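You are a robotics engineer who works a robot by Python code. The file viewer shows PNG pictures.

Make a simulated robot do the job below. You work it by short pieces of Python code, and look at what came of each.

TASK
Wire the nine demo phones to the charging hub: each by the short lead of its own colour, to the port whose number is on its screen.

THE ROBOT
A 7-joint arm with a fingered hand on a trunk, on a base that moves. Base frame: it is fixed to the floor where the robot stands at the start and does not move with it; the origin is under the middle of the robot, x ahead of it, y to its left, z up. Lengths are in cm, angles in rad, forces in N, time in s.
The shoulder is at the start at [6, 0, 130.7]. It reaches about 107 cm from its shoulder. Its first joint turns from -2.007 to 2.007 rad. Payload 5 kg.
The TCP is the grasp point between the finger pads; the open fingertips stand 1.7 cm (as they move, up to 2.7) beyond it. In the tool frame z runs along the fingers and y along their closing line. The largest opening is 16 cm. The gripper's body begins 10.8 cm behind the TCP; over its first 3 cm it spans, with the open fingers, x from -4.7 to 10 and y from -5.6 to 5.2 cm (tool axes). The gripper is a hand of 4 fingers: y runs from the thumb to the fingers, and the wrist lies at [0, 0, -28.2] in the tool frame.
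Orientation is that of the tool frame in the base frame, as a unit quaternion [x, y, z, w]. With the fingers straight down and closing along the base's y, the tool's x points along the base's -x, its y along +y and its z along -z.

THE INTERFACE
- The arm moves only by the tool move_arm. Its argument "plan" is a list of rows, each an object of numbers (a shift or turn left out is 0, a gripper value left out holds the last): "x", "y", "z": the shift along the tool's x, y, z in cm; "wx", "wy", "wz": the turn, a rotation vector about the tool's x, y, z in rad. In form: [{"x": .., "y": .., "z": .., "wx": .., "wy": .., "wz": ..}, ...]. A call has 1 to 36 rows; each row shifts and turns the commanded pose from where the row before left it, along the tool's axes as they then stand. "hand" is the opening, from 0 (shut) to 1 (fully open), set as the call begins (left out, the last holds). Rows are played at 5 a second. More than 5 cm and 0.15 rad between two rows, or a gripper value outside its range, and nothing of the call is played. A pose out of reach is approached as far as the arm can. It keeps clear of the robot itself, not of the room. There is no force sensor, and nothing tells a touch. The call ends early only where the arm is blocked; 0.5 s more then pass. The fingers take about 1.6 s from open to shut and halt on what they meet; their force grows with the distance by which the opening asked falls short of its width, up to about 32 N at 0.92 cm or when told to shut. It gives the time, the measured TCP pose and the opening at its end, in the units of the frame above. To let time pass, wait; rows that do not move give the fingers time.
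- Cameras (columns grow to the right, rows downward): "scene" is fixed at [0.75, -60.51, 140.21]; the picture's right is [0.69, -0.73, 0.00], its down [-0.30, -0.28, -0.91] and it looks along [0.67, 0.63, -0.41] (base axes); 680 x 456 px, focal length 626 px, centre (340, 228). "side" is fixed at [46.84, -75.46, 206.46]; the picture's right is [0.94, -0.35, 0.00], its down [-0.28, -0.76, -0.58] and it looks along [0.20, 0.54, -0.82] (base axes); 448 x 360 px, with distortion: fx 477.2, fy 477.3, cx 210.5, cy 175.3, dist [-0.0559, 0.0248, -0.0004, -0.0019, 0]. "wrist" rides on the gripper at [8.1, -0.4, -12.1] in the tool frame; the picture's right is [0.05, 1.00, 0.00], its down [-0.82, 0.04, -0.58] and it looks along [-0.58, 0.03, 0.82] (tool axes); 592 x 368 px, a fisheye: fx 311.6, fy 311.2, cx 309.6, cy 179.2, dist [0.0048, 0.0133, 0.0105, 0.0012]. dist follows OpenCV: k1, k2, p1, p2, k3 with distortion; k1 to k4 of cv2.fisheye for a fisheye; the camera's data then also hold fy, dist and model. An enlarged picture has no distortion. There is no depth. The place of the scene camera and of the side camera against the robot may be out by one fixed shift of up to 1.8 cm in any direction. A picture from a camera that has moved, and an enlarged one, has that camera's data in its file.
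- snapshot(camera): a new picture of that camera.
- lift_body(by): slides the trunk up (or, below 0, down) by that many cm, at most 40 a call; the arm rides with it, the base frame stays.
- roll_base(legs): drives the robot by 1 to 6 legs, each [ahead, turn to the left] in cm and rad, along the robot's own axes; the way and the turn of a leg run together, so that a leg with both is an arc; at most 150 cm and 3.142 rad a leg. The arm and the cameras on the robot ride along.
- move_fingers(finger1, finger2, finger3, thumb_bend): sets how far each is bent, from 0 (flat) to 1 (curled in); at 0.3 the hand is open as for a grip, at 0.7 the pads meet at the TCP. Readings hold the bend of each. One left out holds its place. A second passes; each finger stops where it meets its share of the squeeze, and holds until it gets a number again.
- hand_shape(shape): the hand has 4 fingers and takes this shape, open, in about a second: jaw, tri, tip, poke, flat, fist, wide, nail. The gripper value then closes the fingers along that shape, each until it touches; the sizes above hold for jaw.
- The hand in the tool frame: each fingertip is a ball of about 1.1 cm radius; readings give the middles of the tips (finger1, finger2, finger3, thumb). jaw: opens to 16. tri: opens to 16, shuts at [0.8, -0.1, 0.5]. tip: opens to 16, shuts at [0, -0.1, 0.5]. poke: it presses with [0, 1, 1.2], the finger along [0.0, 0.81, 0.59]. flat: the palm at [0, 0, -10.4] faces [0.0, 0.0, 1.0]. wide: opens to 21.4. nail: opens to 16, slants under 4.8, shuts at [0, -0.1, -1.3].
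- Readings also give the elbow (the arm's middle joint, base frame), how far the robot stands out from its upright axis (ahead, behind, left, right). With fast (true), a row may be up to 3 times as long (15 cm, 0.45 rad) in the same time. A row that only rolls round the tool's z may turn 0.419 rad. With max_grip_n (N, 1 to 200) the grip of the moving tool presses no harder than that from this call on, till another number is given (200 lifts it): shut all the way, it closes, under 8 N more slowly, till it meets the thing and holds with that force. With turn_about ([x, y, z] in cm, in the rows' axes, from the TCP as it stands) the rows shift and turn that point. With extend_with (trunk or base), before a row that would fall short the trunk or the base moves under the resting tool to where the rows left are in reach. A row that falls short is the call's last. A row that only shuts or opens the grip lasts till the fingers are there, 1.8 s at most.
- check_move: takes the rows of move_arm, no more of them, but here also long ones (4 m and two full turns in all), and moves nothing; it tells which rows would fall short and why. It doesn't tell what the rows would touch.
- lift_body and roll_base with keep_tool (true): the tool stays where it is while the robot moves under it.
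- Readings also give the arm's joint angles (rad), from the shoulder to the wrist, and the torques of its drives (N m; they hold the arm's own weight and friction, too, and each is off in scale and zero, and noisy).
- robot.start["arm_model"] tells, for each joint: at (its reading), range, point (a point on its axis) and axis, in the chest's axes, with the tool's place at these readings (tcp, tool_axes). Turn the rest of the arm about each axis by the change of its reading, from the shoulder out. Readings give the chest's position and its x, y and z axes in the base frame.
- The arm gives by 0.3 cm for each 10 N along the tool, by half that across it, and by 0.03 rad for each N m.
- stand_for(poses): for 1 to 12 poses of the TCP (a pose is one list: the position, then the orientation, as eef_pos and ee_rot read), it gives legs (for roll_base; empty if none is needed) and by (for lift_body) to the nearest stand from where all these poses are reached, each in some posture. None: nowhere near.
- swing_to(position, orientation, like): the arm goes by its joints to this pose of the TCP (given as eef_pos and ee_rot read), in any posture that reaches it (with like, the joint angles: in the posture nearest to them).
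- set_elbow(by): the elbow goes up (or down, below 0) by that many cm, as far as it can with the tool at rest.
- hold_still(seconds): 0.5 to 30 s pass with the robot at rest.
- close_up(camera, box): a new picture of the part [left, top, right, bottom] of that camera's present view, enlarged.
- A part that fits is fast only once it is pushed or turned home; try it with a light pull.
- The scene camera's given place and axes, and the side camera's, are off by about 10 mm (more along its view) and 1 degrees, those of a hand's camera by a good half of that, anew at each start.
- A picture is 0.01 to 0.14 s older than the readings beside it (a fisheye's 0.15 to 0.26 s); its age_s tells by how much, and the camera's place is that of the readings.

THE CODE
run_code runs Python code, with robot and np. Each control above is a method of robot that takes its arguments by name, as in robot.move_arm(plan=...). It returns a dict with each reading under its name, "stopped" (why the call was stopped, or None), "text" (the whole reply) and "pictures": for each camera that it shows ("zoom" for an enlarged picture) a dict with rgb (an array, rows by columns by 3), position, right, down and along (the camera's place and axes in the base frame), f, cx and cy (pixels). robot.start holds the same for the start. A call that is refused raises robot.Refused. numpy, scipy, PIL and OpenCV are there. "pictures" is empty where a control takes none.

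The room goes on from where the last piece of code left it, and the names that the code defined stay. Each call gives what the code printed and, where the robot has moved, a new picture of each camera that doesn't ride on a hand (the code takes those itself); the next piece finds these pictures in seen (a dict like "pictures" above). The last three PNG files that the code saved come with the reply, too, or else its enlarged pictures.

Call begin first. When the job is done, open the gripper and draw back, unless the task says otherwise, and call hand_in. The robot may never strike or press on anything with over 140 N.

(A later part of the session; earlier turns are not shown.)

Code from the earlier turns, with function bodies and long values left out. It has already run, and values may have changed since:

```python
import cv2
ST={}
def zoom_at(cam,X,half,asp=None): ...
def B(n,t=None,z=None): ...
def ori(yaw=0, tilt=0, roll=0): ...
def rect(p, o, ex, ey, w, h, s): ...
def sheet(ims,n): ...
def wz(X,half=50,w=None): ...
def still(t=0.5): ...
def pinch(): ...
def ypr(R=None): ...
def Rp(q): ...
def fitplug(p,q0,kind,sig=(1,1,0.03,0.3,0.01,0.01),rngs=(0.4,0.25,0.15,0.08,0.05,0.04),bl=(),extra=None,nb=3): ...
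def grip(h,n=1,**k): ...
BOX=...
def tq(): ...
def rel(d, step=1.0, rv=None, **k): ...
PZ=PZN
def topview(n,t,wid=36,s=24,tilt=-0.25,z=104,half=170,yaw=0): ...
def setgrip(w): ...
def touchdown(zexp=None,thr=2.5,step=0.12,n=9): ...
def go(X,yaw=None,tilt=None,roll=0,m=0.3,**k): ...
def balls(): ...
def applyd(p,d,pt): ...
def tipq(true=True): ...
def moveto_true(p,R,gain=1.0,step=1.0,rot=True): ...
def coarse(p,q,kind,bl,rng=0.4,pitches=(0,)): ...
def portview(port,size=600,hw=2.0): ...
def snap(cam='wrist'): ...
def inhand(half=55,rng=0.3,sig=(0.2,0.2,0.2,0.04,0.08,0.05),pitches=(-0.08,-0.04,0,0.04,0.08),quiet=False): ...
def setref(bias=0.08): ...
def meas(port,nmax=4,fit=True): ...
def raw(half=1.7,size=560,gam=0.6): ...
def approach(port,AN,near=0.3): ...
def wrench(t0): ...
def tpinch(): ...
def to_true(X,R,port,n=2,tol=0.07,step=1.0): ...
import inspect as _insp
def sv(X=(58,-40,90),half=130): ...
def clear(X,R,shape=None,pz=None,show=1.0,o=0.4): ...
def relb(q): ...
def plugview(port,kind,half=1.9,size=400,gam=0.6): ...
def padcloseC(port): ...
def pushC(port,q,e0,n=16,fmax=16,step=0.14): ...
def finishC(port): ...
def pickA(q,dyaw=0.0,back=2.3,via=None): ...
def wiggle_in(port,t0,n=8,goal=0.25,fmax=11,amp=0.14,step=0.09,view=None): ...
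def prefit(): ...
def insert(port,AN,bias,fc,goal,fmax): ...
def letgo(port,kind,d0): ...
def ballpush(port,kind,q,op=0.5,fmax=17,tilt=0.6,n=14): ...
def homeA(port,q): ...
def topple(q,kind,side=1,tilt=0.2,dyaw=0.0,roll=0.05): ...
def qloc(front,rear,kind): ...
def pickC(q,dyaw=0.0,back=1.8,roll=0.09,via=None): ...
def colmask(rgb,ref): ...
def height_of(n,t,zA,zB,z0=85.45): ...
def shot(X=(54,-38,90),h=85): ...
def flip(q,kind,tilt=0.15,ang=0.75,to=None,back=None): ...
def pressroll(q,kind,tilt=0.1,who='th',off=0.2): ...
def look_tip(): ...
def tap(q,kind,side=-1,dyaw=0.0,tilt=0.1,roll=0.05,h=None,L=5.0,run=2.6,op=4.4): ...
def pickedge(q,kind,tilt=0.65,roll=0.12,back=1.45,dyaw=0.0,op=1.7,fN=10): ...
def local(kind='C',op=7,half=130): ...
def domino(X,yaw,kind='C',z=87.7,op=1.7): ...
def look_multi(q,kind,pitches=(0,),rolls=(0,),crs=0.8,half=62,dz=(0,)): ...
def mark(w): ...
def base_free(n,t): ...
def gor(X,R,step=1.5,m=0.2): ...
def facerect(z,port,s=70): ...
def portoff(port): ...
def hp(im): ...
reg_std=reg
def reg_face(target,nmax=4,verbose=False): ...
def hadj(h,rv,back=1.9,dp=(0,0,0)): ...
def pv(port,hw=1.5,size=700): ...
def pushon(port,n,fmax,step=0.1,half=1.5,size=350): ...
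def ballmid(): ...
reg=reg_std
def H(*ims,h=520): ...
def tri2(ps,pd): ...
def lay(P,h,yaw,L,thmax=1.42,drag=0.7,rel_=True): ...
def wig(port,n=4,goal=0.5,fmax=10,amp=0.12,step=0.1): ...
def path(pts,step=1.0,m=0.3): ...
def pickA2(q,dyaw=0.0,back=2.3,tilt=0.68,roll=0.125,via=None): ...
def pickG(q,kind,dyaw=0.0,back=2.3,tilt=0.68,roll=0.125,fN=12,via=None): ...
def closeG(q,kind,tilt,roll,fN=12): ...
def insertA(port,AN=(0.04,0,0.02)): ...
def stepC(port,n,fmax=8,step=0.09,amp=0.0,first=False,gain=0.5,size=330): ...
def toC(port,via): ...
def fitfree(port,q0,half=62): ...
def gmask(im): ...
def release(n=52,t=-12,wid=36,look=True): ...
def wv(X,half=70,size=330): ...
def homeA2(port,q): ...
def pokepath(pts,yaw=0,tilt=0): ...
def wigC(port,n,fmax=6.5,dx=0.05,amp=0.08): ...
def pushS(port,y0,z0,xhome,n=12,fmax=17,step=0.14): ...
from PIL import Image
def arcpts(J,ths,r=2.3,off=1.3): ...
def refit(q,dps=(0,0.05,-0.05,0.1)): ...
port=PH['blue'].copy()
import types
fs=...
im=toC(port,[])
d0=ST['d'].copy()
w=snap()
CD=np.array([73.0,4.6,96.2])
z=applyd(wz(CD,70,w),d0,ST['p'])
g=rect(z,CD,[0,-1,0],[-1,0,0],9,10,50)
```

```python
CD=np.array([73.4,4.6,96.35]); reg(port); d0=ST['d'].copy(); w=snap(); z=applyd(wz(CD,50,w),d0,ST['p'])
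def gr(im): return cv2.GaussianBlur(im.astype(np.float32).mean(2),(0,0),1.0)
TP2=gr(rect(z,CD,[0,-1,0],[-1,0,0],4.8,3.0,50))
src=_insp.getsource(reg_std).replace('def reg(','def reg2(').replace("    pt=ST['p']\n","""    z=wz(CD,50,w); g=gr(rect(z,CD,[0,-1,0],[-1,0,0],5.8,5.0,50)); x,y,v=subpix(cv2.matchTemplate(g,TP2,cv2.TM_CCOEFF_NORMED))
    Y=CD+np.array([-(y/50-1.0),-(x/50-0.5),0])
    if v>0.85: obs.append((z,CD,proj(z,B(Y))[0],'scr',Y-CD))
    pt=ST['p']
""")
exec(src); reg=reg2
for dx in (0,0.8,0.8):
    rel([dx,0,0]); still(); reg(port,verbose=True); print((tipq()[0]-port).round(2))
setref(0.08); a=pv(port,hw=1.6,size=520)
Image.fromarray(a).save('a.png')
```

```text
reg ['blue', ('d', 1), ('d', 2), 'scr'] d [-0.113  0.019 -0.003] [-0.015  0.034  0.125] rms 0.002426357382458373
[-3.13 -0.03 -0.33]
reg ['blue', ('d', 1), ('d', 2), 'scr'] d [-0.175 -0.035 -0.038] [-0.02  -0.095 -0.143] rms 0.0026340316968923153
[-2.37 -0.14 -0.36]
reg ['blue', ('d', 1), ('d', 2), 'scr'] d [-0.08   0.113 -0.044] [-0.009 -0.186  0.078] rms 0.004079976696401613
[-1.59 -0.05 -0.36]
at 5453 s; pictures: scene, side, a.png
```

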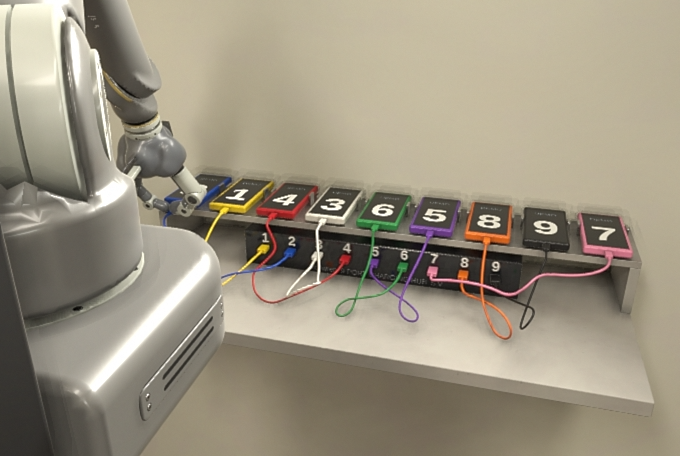

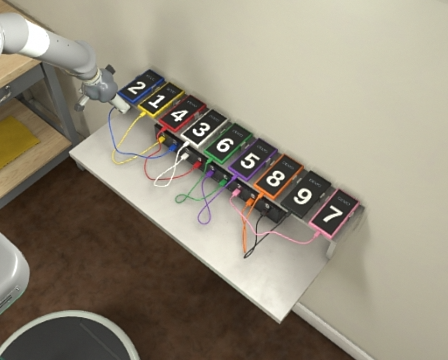

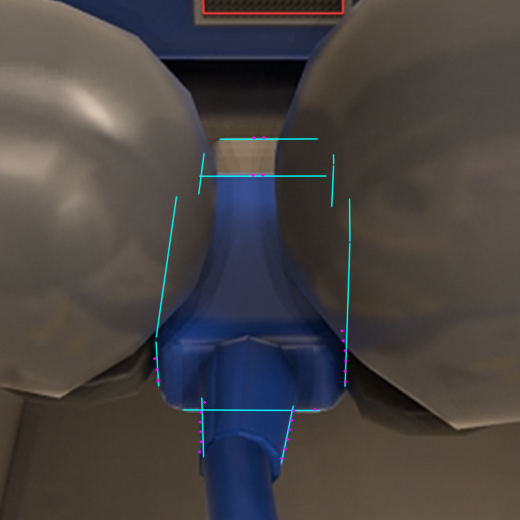

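```python
t0=tq(); X0=pinch(); s0=sv([60,-6,91],42)
path([X0+[0,0,2.6],X0+[3.6,0.6,2.6]],step=0.5); still(); print(wrench(t0).round(1)); s1=sv([60,-6,91],42); robot.hold_still(seconds=1.5)
path([X0+[0.3,0,2.6],X0+[0.3,0,0.4]],step=0.5); still(); s2=sv([60,-6,91],42)
q,o=inhand(); setref(0.1); setref(0.08); e=approach(port,(0,0,0),near=0.35); rel([0,-e[1],-e[2]]); still(); e,a=meas(port,fit=False)
Image.fromarray(H(s0,s1,s2,h=400)).save('b.png'); Image.fromarray(H(o['im'],portview(port,size=600,hw=1.4),h=560)).save('a.png')
```

```text
[-1.7 -0.9 -2.1  0.2 -0.6  0.1]
in hand: tilt 0.346 yaw 0.003 roll -0.067 pos [-1.297 -0.265  0.602] fit 24 22 0.0072 balls [-1.77  1.2   1.21] [-1.82 -1.39  1.39]
tip [-1.03 -0.29 -0.06] ang [ 0.    0.01 -0.02] | out 1.49 tilt 0.346 fit 0/0 reg 3 0.001
hand [-0.003  0.346  0.067] []
tip [-0.84  0.02  0.05] ang [-0.01 -0.   -0.  ] | out 1.49 tilt 0.346 fit 0/0 reg 2 0.000
tip [-0.26  0.02 -0.04] ang [-0.01 -0.   -0.  ] | out 1.49 tilt 0.346 fit 0/0 reg 2 0.000
tip [-0.24  0.02  0.03] ang [-0.01 -0.   -0.  ] | out 1.49 tilt 0.346 fit 0/0 reg 2 0.000
at 5464 s; pictures: scene, side, b.png, a.png
```

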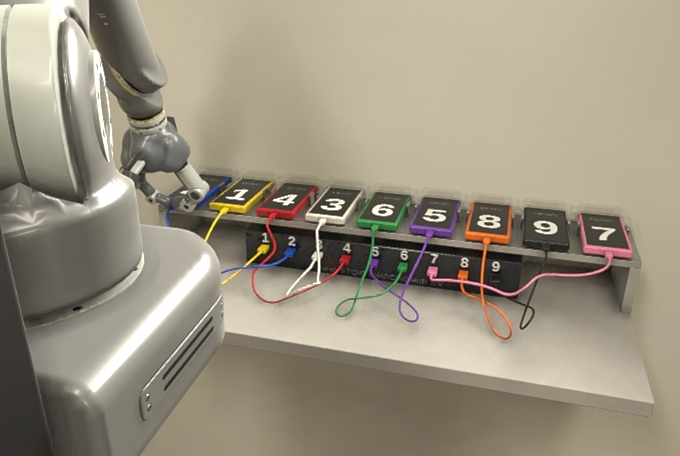

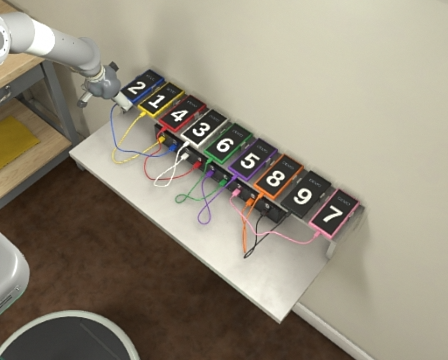

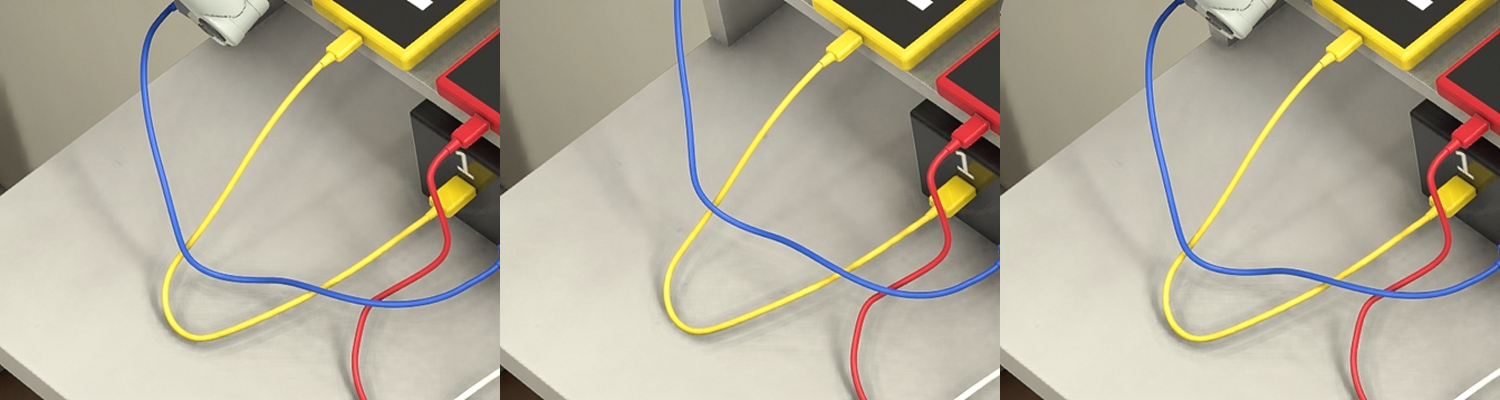

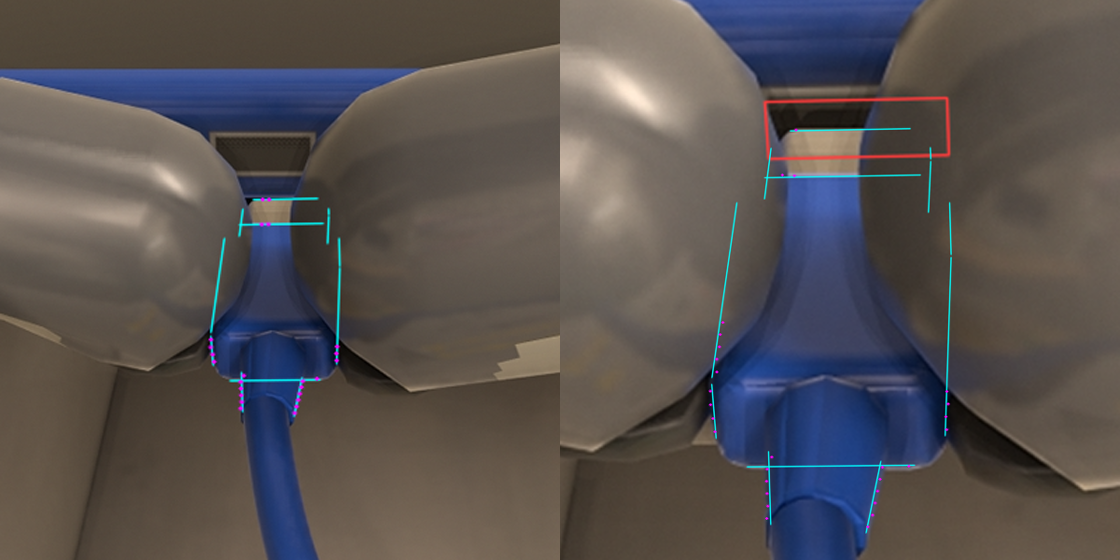

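```python
setref(-0.1); e,a=meas(port,fit=False); rel([0,-e[1],-e[2]]); still(); e,a=meas(port,fit=False); c=portview(port,size=330,hw=1.4)
ims=stepC(port,9,fmax=3.2,first=True,step=0.08)
Image.fromarray(sheet([c]+ims,4)).save('a.png')
```

```text
tip [-0.33  0.01  0.09] ang [-0.01 -0.   -0.  ] | out 1.40 tilt 0.346 fit 0/0 reg 2 0.000
tip [-0.46  0.02 -0.02] ang [-0. -0. -0.] | out 1.40 tilt 0.346 fit 0/0 reg 2 0.000
F [-0.6  0.  -0.1] tip [-0.33  0.04 -0.06] 0.000
F [ 0.3 -0.1 -0.6] tip [-0.24  0.02  0.04] 0.000
F [-0.3  0.   0.1] tip [-0.23  0.04  0.01] 0.000
F [-0.5 -0.4  0.4] tip [-0.08 -0.02 -0.02] 0.000
F [ 1.1  0.8 -1.1] tip [-0.07 -0.01 -0.05] 0.000
F [ 0.8  0.9 -0.6] tip [ 0.02  0.   -0.05] 0.000
F [-1.8  0.9 -1.5] tip [ 0.12 -0.01 -0.02] 0.000
F [-2.2  1.  -1.9] tip [ 0.14 -0.02 -0.01] 0.000
F [-3.9  1.2 -2.4] tip [ 0.17 -0.01  0.02] 0.000
at 5473 s; pictures: scene, side, a.png
```

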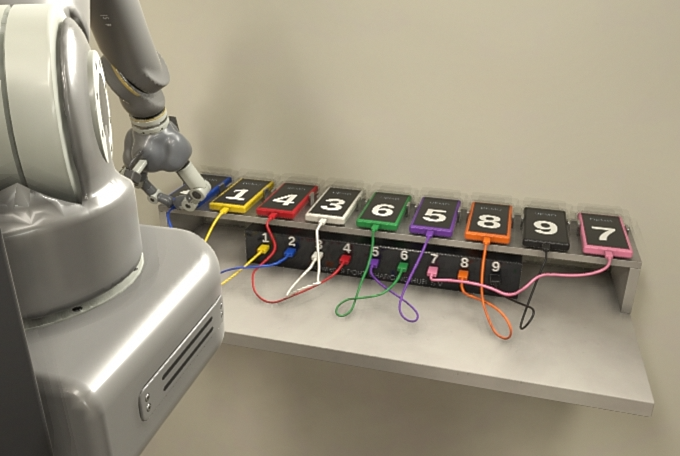

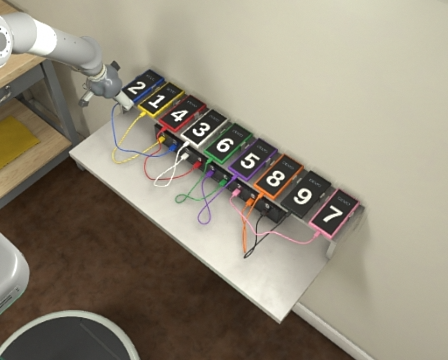

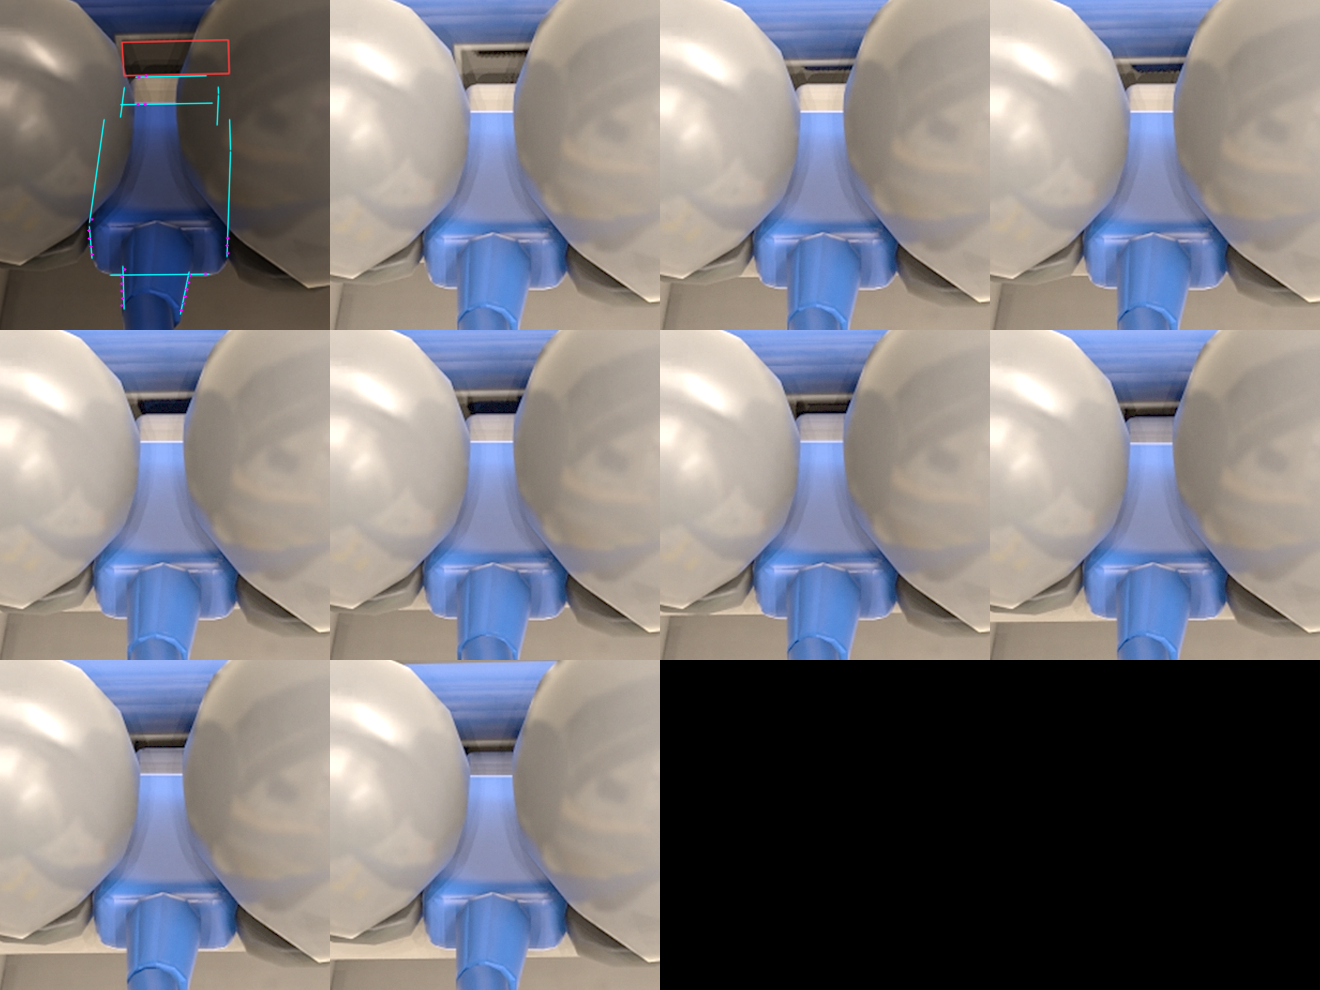

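```python
rel([0,0,-0.06]); still(); print(wrench(ST['t0']).round(1))
ims=wigC(port,6,fmax=6.0,amp=0.06)
Image.fromarray(sheet(ims,3)).save('a.png')
```

```text
[-5.4  0.6 -0.9 -0.   0.3  0. ]
F [-5.4  1.1 -1. ] Mz -0.13 tip [ 0.17  0.   -0.  ]
F [-5.8  1.  -0.8] Mz -0.10 tip [ 0.19 -0.   -0.01]
F [-5.1  1.2 -1.3] Mz -0.04 tip [ 0.19  0.   -0.  ]
F [-2.8  1.3  0. ] Mz -0.05 tip [ 0.51 -0.01  0.11]
at 5478 s; pictures: scene, side, a.png
```

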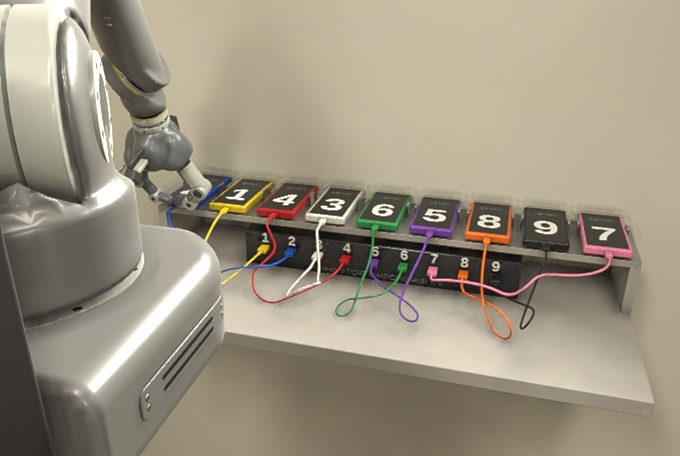

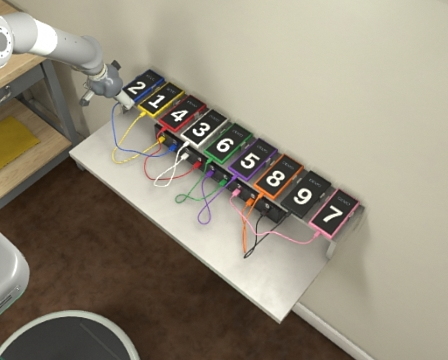

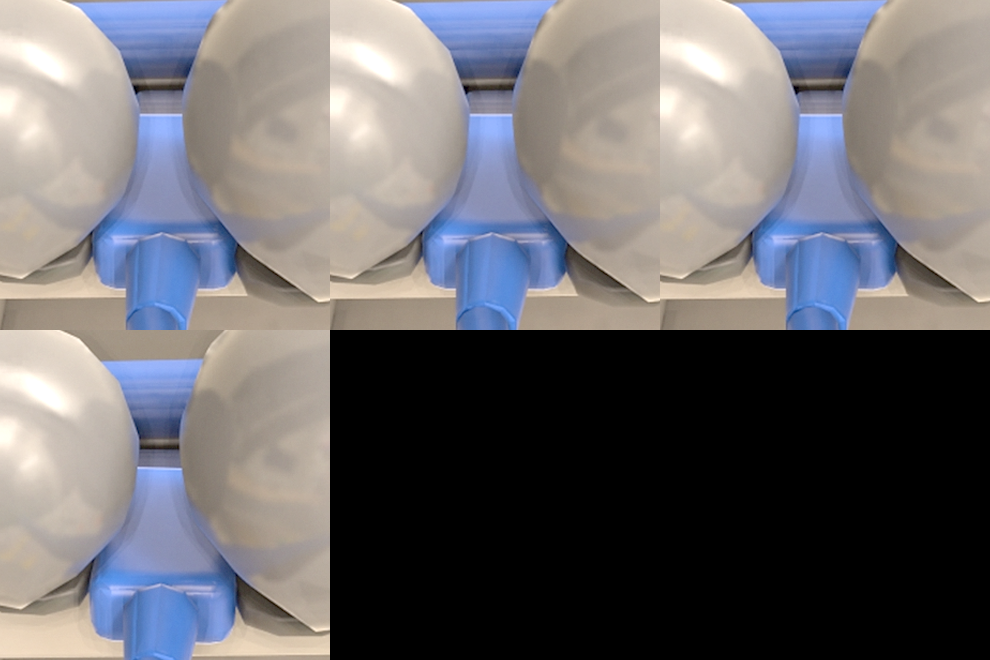

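```python
def refit(q,cands=((0,0),(0.08,0),(0.16,0),(0.08,0.08),(0,0.08),(-0.06,0)),free=0.06):
    reg(port); z=applyd(wz(port+[-1.4,0,-0.2],55),ST['d'],ST['p']); bl=[(b[0]+ST['d'][:3],b[1]) for b in balls()]; res=[]; tip=q[:3]+0.72*Rp(q)[:,0]
    for dp,dy in cands:
        q1=q.copy(); q1[4]+=dp; q1[3]+=dy; q1[:3]=tip-Rp(q1)[:,0]*0.72
        q2,o=fitplug(z,q1,'C',sig=(free,0.1,0.1,0.06,0.1,0.05),bl=bl,rngs=(0.1,0.06,0.04,0.03),nb=9); res.append((o['good'],q2,o))
    g,q2,o=max(res,key=lambda r:r[0]); print('refit',(q2-np.r_[port,0,0,0]).round(2),'tip',(q2[:3]+0.72*Rp(q2)[:,0]-port).round(2),g,o['n'],relb(q2)); return q2,o
grip(2.1/16,max_grip_n=200); still()
q=np.r_[port+[-0.76,0,0],0,0.02,0]; q,o=refit(q); ims=[o['im']]
good=lambda q,o: o['good']>35 and np.linalg.norm((q[:3]+0.72*Rp(q)[:,0]-port)[1:])<0.25
if good(q,o):
    X=q[:3]-1.42*Rp(q)[:,0]+[0,-0.12,0]; R=ori(0.05+0.5*q[3],0.5,0.075)
    moveto_true(B(X)-R@PZ,R,step=0.6); still(); q,o=refit(q); ims.append(o['im'])
    for i in range(3):
        b=relb(q); m=(b[0]+b[1])/2; err=np.array([-1.42-m[0],-((b[0][1]-1.12)-(-b[1][1]-1.28))/2,-m[2]]); print(err.round(2))
        if np.abs(err).max()<0.11 or not good(q,o): break
        rel(Rp(q)@err); still(); q,o=refit(q); ims.append(o['im'])
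    if np.abs(err).max()<0.15 and good(q,o):
        e0,b=padcloseC(port); ims.append(b)
Image.fromarray(H(*ims[-4:],h=380)).save('a.png'); Image.fromarray(ims[0]).save('b.png')
```

```text
refit [-0.75  0.   -0.01 -0.02  0.14 -0.01] tip [-0.03 -0.01  0.09] 14 21 [array([-1.21,  2.35,  1.53]), array([-1.22, -2.13,  1.52])]
at 5480 s; pictures: scene, side, a.png, b.png
```

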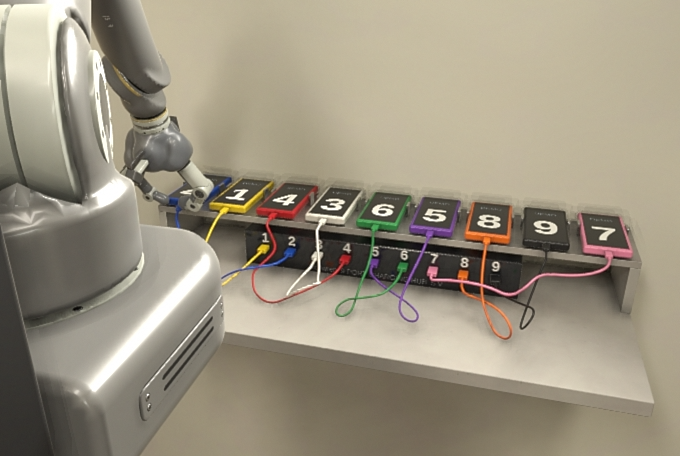

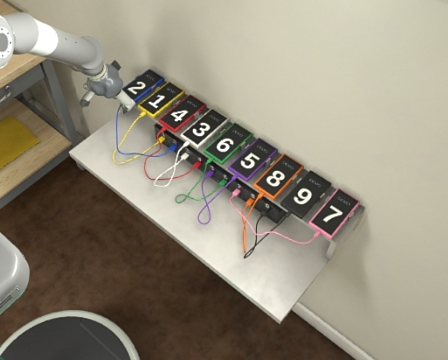

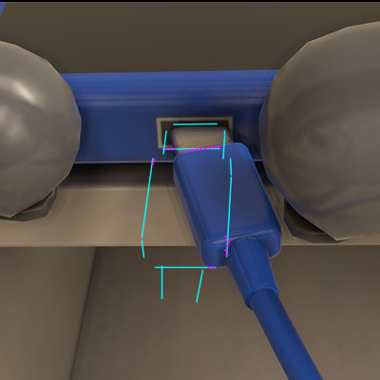

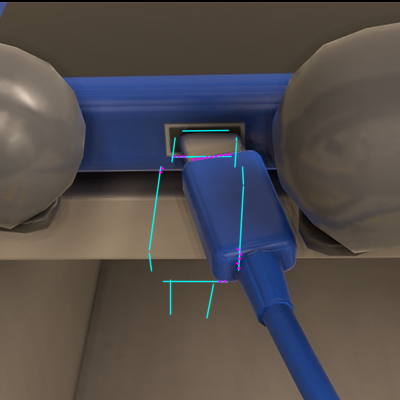

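```python
q=np.r_[0,0,0,0.3,0.1,0]; q[:3]=port+[-0.06,-0.03,0]-0.72*Rp(q)[:,0]
q,o=refit(q,cands=((0,0),(0.08,0),(0.16,0),(0.08,0.08),(0,0.08),(0.16,0.08),(0.08,-0.06)))
print((tpinch()-port).round(2),ypr())
Image.fromarray(H(o['im'],plugview(port,'C',half=1.9,size=480),sv(port+[-1.5,0,0],9),h=480)).save('a.png')
```

```text
refit [-0.67 -0.21 -0.04  0.27  0.15 -0.03] tip [ 0.02 -0.02  0.06] 51 51 [array([-0.48,  2.85,  1.53]), array([-1.76, -1.43,  1.62])]
[-2.13  0.12  1.35] [0.001 0.347 0.064]
at 5480 s; pictures: a.png
```

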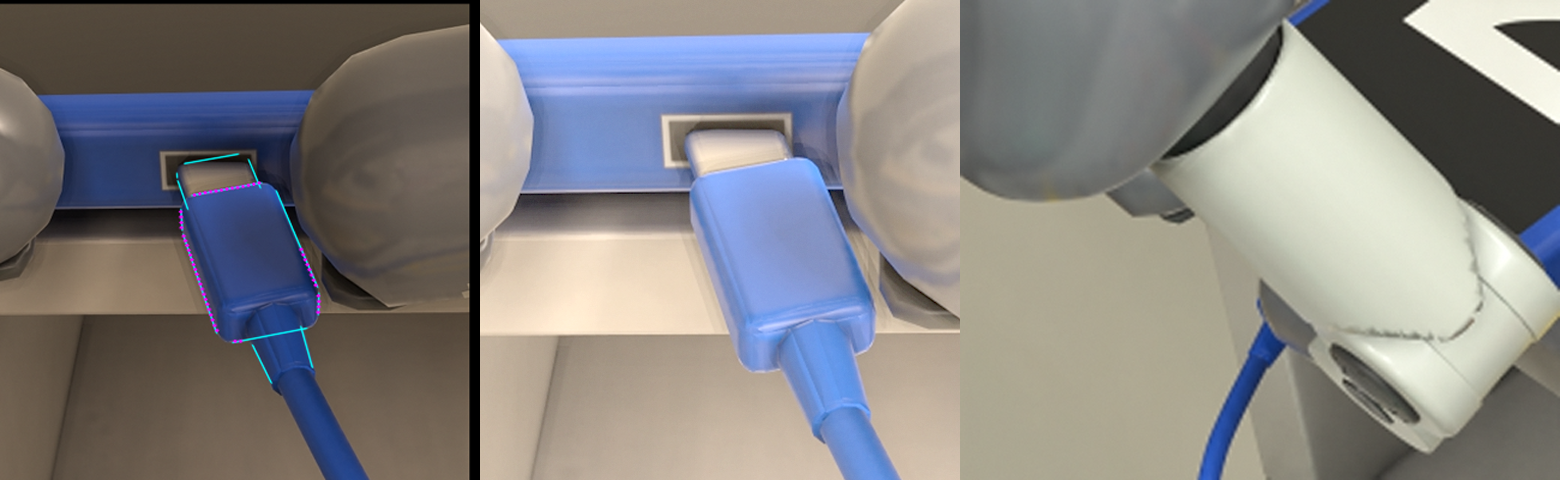

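```python
rel([-0.03,-0.42,-0.45],0.5); still(); q,o=refit(q,cands=((0,0),(0.06,0),(0.06,0.06),(0,0.08))); ims=[o['im']]
if good(q,o):
    c=q[:3]-1.45*Rp(q)[:,0]; X=np.array([c[0]-0.03,c[1]+0.27,c[2]]); R=ori(0.08,0.45,0.075); print((X-port).round(2),clear(X,R,o=0.4,show=0.4))
    moveto_true(B(X)-R@PZ,R,step=0.6); still(); q,o=refit(q,cands=((0,0),(0.06,0),(0.06,0.06),(0,0.08),(0.06,-0.06))); ims.append(o['im'])
    b=relb(q); dz=-(b[0][2]+b[1][2])/2; print('dz',dz,(tpinch()-port).round(2))
Image.fromarray(H(*ims,plugview(port,'C',half=1.9,size=480),h=440)).save('a.png')
```

```text
refit [-0.66 -0.24 -0.05  0.29  0.17 -0.04] tip [ 0.02 -0.04  0.07] 63 63 [array([-0.55,  2.51,  1.16]), array([-1.92, -1.75,  1.25])]
[-2.06 -0.38 -0.29] []
refit [-0.66 -0.25 -0.09  0.3   0.17 -0.04] tip [ 0.01 -0.04  0.03] 58 58 [array([-0.88,  2.43,  0.05]), array([-2.03, -1.9 ,  0.04])]
dz -0.045 [-2.09 -0.46 -0.29]
at 5483 s; pictures: scene, side, a.png
```

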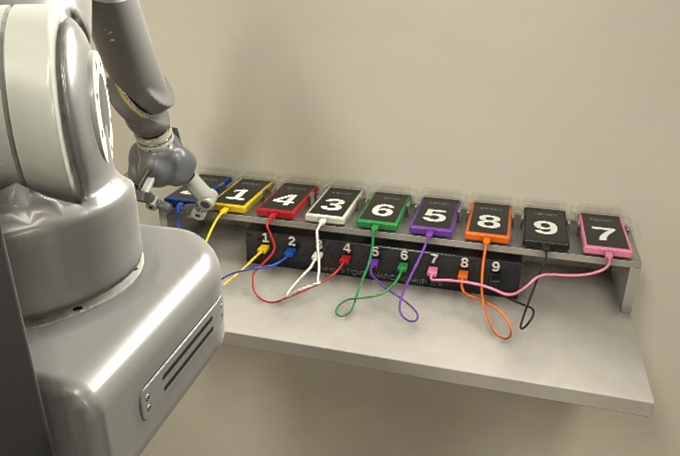

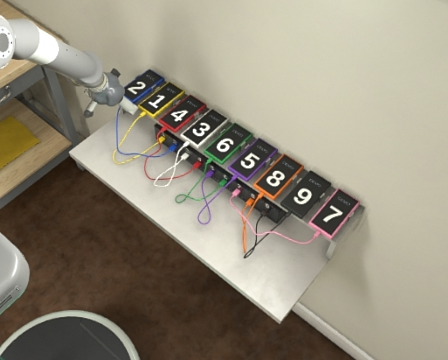

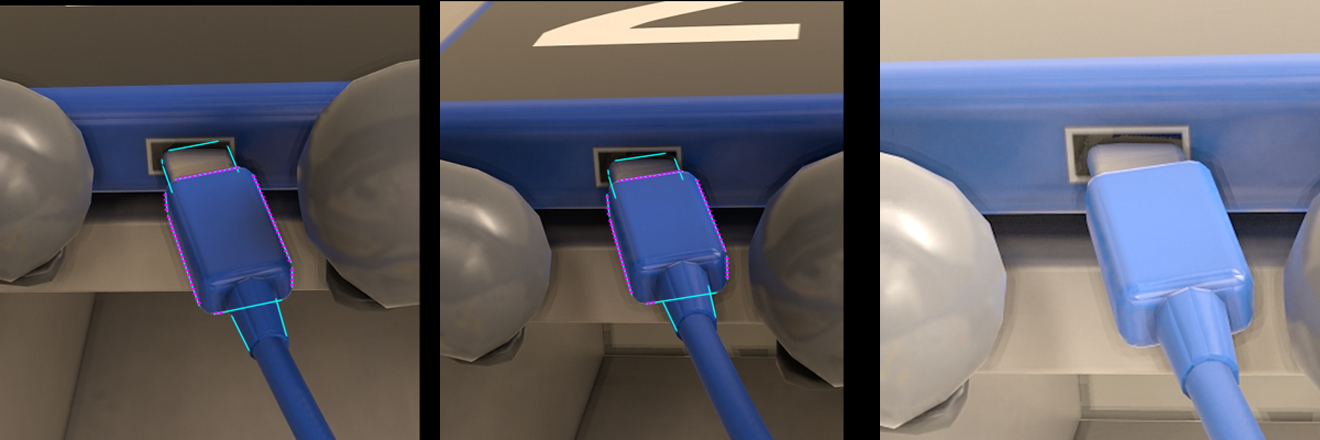

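```python
to_true(port+[-2.13,-0.2,-0.32],ori(0.05,0.45,0.075),port,n=2,tol=0.06,step=0.3); a=plugview(port,'C',half=1.6,size=400)
e0,b=padcloseC(port); b=plugview(port,'C',half=1.6,size=400)
q1=np.r_[0,0,0,0.03,0.15,0]; q1[:3]=port+[0,0,0.0]-0.72*Rp(q1)[:,0]; q,o=refit(q1,cands=((0,0),(0.05,0),(-0.05,0),(0,0.05),(0,-0.05)))
Image.fromarray(H(a,b,o['im'],h=440)).save('a.png')
```

```text
fingers 12.73 [0.01, 0.74, 0.0, 0.88] [[2.93, 12.63, -1.56], [-0.05, 1.0, -1.16], [-3.02, 12.56, -1.57], [-0.01, -1.24, -1.55]]
F [-4.6 -0.   1.5  0.2 -0.1  0.1] [-1.8  -0.13  0.12] [-2.   -0.09  0.17]
refit [-0.71 -0.08 -0.12  0.09  0.16 -0.  ] tip [-0.   -0.01  0.  ] 2 2 [array([-1.08,  1.2 ,  0.47]), array([-1.34, -1.05,  0.66])]
at 5490 s; pictures: scene, side, a.png
```

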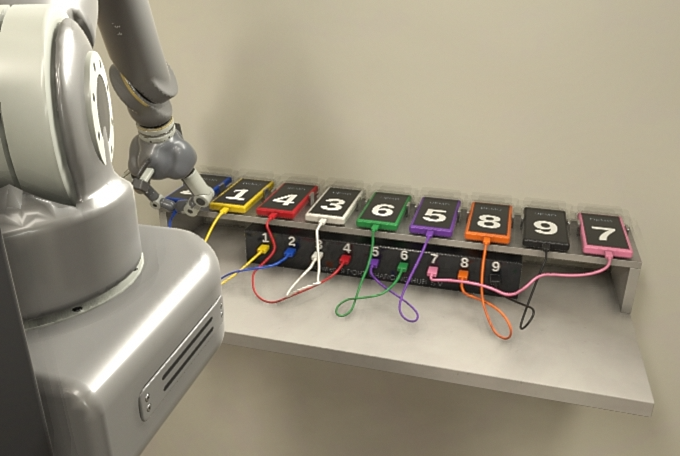

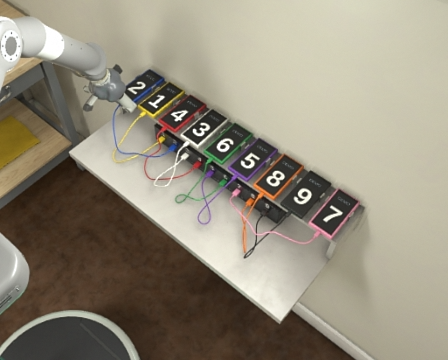

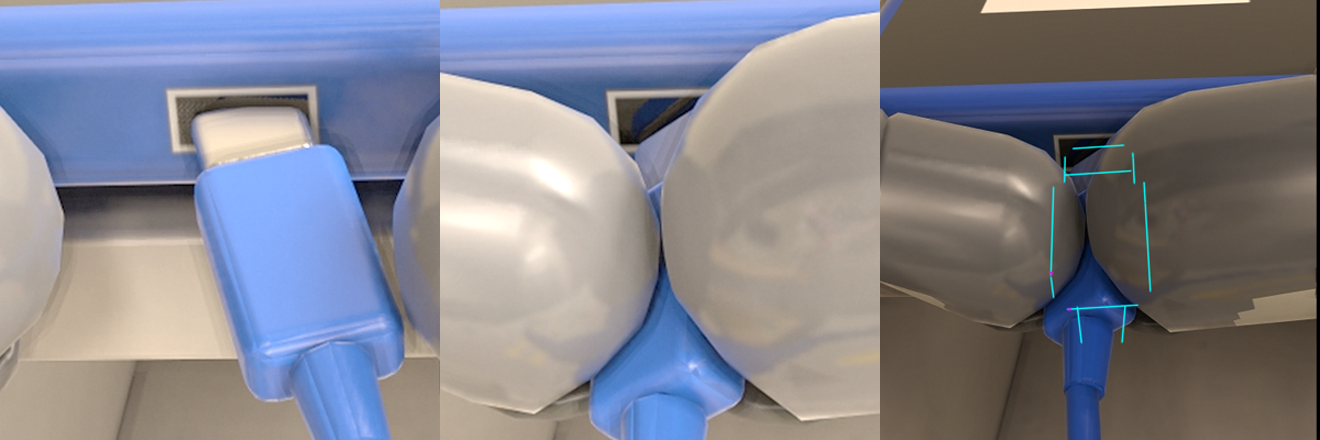

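```python
reg(port,verbose=True); print((tpinch()-port).round(2),(pinch()-port).round(2),wrench(ST['t0']).round(1))
reg(port,nmax=3,verbose=True); print((tpinch()-port).round(2))
Image.fromarray(H(plugview(port,'C',half=2.2,size=600),sv(port+[-1.5,0,0],9),zoom_at('scene',B(port+[-2,0,0]),14)['rgb'],h=520)).save('a.png')
```

```text
reg [('d', 1), 'scr'] d [ 0.004 -0.007 -0.035] [ 0.092 -0.001 -0.027] rms 0.00017768248074077656
[-2.   -0.09  0.17] [-2.   -0.08  0.2 ] [-4.6 -0.   1.5  0.2 -0.1  0.1]
reg [('d', 1), 'scr'] d [ 0.004 -0.007 -0.035] [ 0.091 -0.001 -0.027] rms 0.00017684476684323084
[-2.   -0.09  0.17]
at 5490 s; pictures: a.png
```

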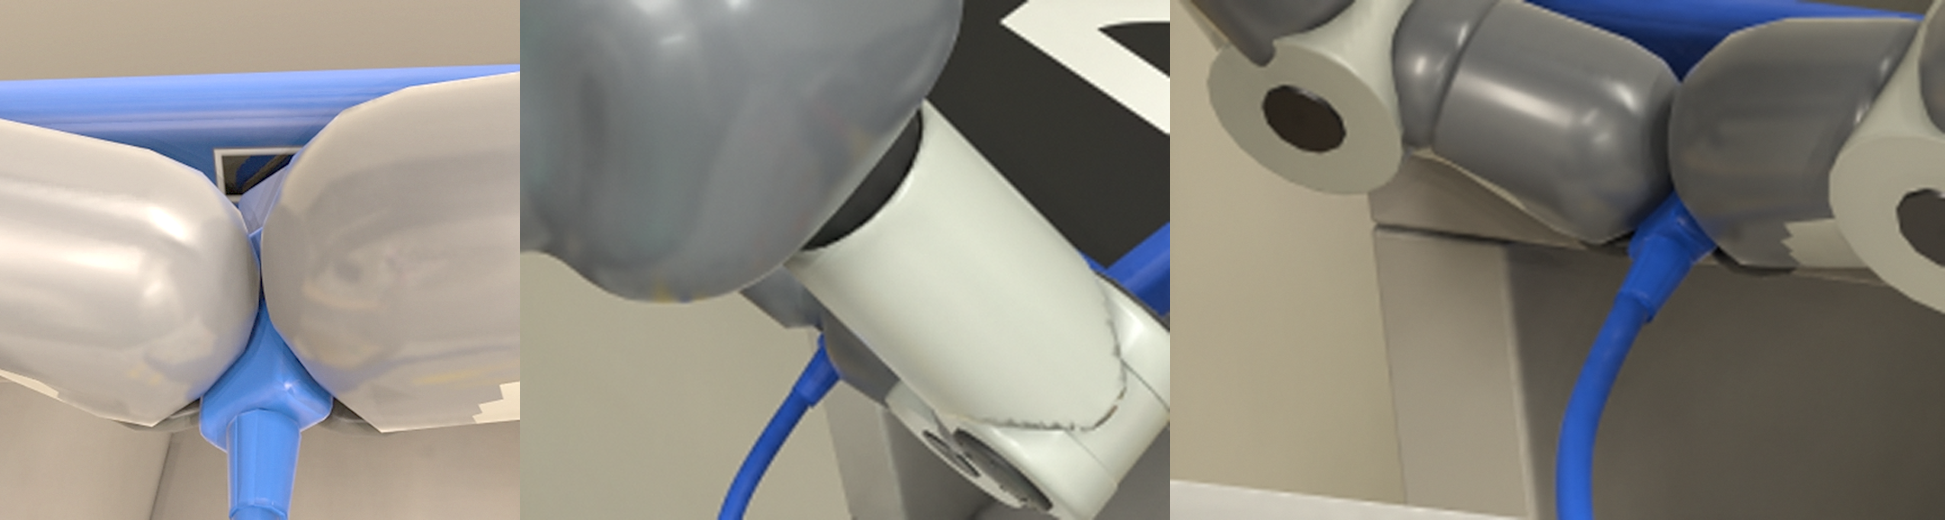

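```python
rel([-0.6,0,0],0.15); still(); print(wrench(ST['t0']).round(1)); a=plugview(port,'C',half=2.2,size=400)
ST['yaw']=0.05; go([63.5,4.6,95.5],0.05,0.45,0.065,step=0.8); go([60.5,4.8,91],0.55,0.45,0.065,step=0.8,astep=0.07); go([59.5,4.8,87.6],0.8,0.45,0.065,step=0.7,astep=0.07); still()
b=raw(half=2.5,size=400)
Image.fromarray(H(a,b,sv([58,-3,88],40),h=440)).save('a.png')
```

```text
[-0.1 -0.4  0.   0.3 -0.1  0.1]
at 5499 s; pictures: scene, side, a.png
```

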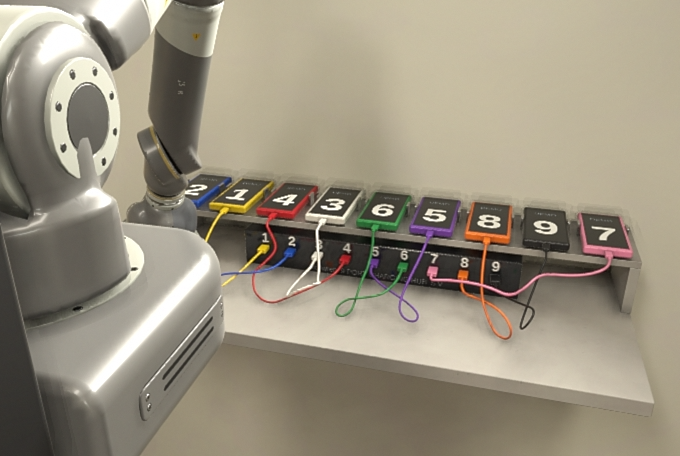

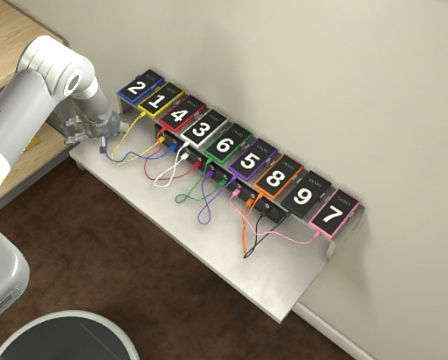

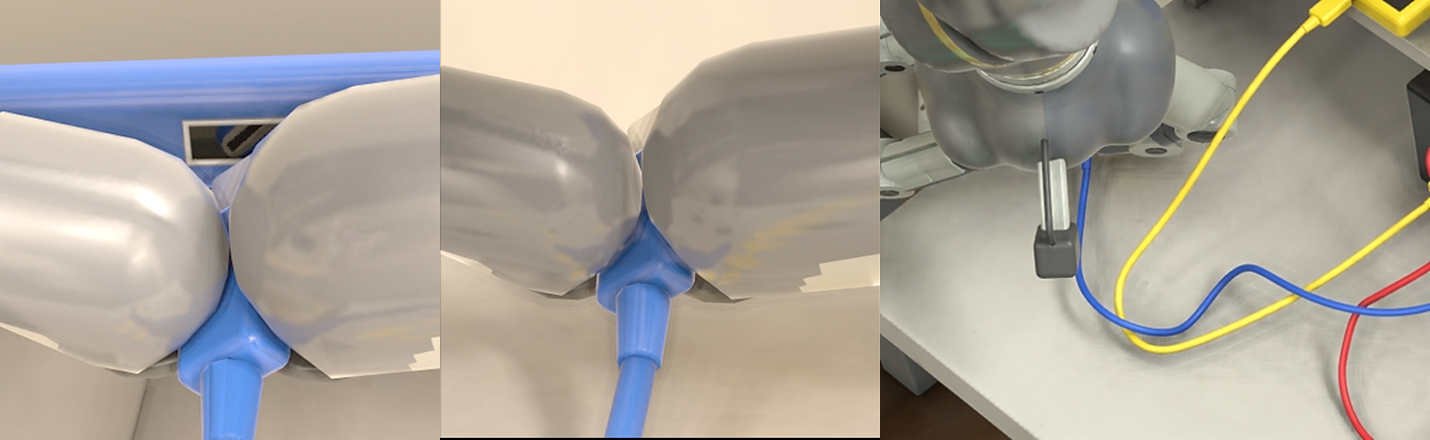

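```python
rel([0,0,-0.6]); still(); touchdown(thr=2.5); grip(0.0,max_grip_n=3); still(0.6); grip(1.9/16,max_grip_n=200); still(1.0)
a=raw(half=2.5,size=450); rel([0,0,1.2],0.6); still(); b=raw(half=3.2,size=450)
Image.fromarray(H(a,b,sv([58,-3,88],40),h=450)).save('a.png')
```

```text
touch [59.526  4.753 86.525] [-0.463  1.038  2.777]
at 5509 s; pictures: scene, side, a.png
```

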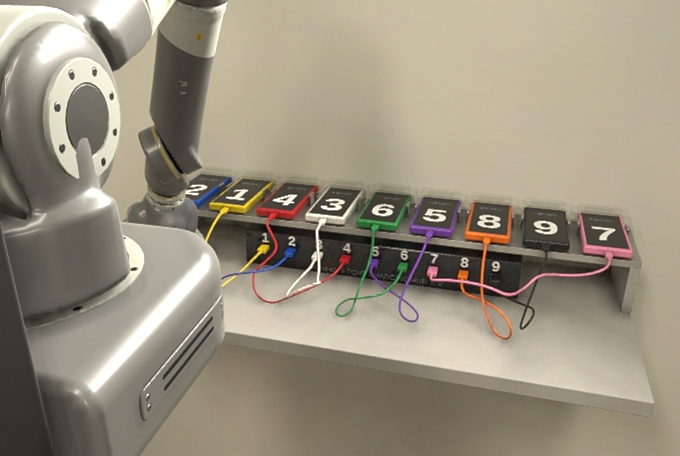

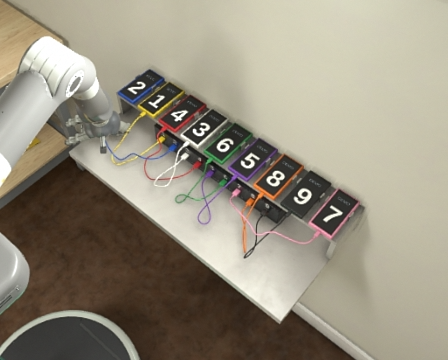

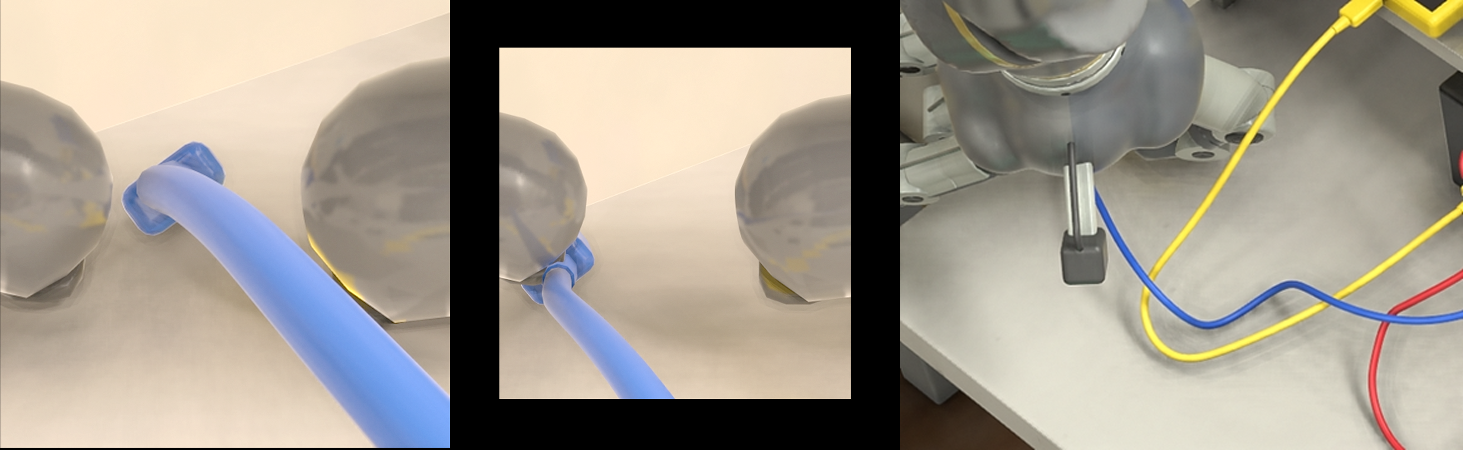

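```python
rel([-0.3,0.8,2.5],0.7); rel([-2.5,1.5,5],1.2); go([53,3,104],0,0,0,step=2.5); setgrip(14); im=topview(52,-2,36,28,z=106,half=190); ST['yaw']=0
Image.fromarray(im).save('a.png'); Image.fromarray(H(wv([60,5,86],30,520),sv([58,0,88],30),h=520)).save('b.png')
```

```text
at 5517 s; pictures: scene, side, a.png, b.png
```

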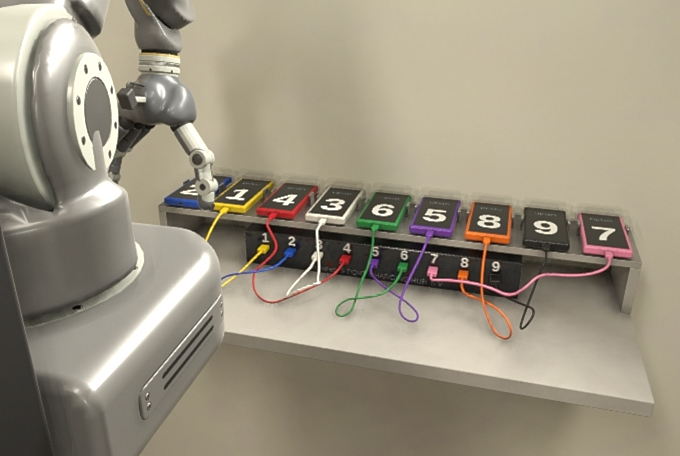

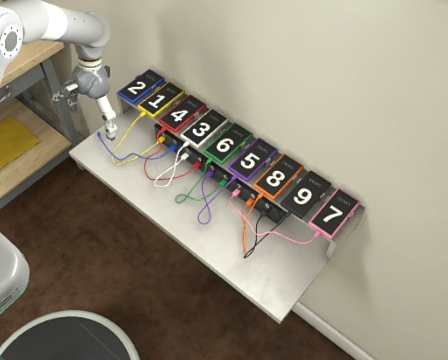

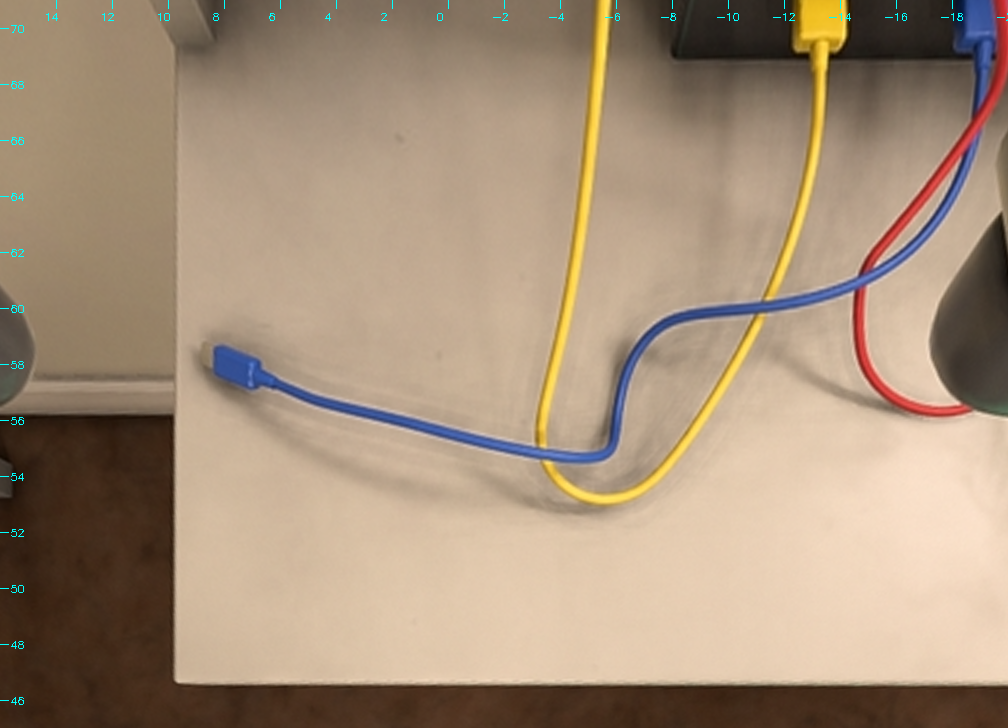

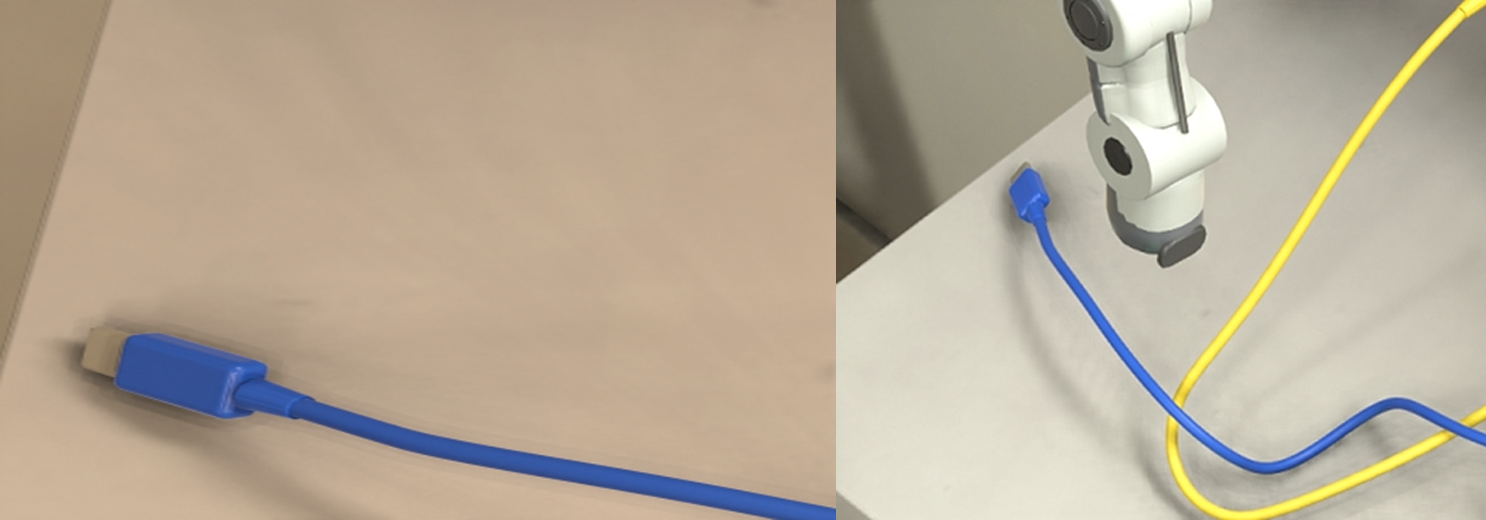

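```python
go([56,6,100],0.6,0,0,step=2.5); setgrip(5); go([57,6.5,93],1.0,0.0,0.05,step=2); still()
w=snap(); z=wz([58,7.3,86],45,w); best=[]
for p_ in (-0.25,-0.4,-0.55):
    for r_ in (-0.5,-0.8):
        q1=np.r_[58.1,8.0,85.1+0.35+0.72*np.sin(-p_),1.25,p_,r_]
        q1=coarse(z,q1,'C',balls(),0.7,(-0.04,0,0.04)); q2,o=fitplug(z,q1,'C',sig=(0.3,0.3,0.12,0.15,0.2,0.2),bl=balls(),rngs=(0.12,0.08,0.05,0.03),nb=0); best.append((o['good'],q2,o)); print(q2.round(2),o['good'],o['n'])
g,q,o=max(best,key=lambda r:r[0])
Image.fromarray(H(o['im'],z['rgb'][::-1,::-1],h=500)).save('a.png')
```

```text
[58.33  8.26 85.67  1.11 -0.32 -0.67] 77 79
[58.32  8.24 85.71  1.11 -0.32 -0.68] 78 79
[58.32  8.25 85.69  1.11 -0.32 -0.68] 77 79
[58.31  8.22 85.75  1.11 -0.32 -0.69] 79 79
[58.22  8.13 85.88  1.23 -0.4  -0.53] 46 53
[58.12  8.15 85.85  1.16 -0.46 -1.13] 33 51
at 5523 s; pictures: scene, side, a.png
```

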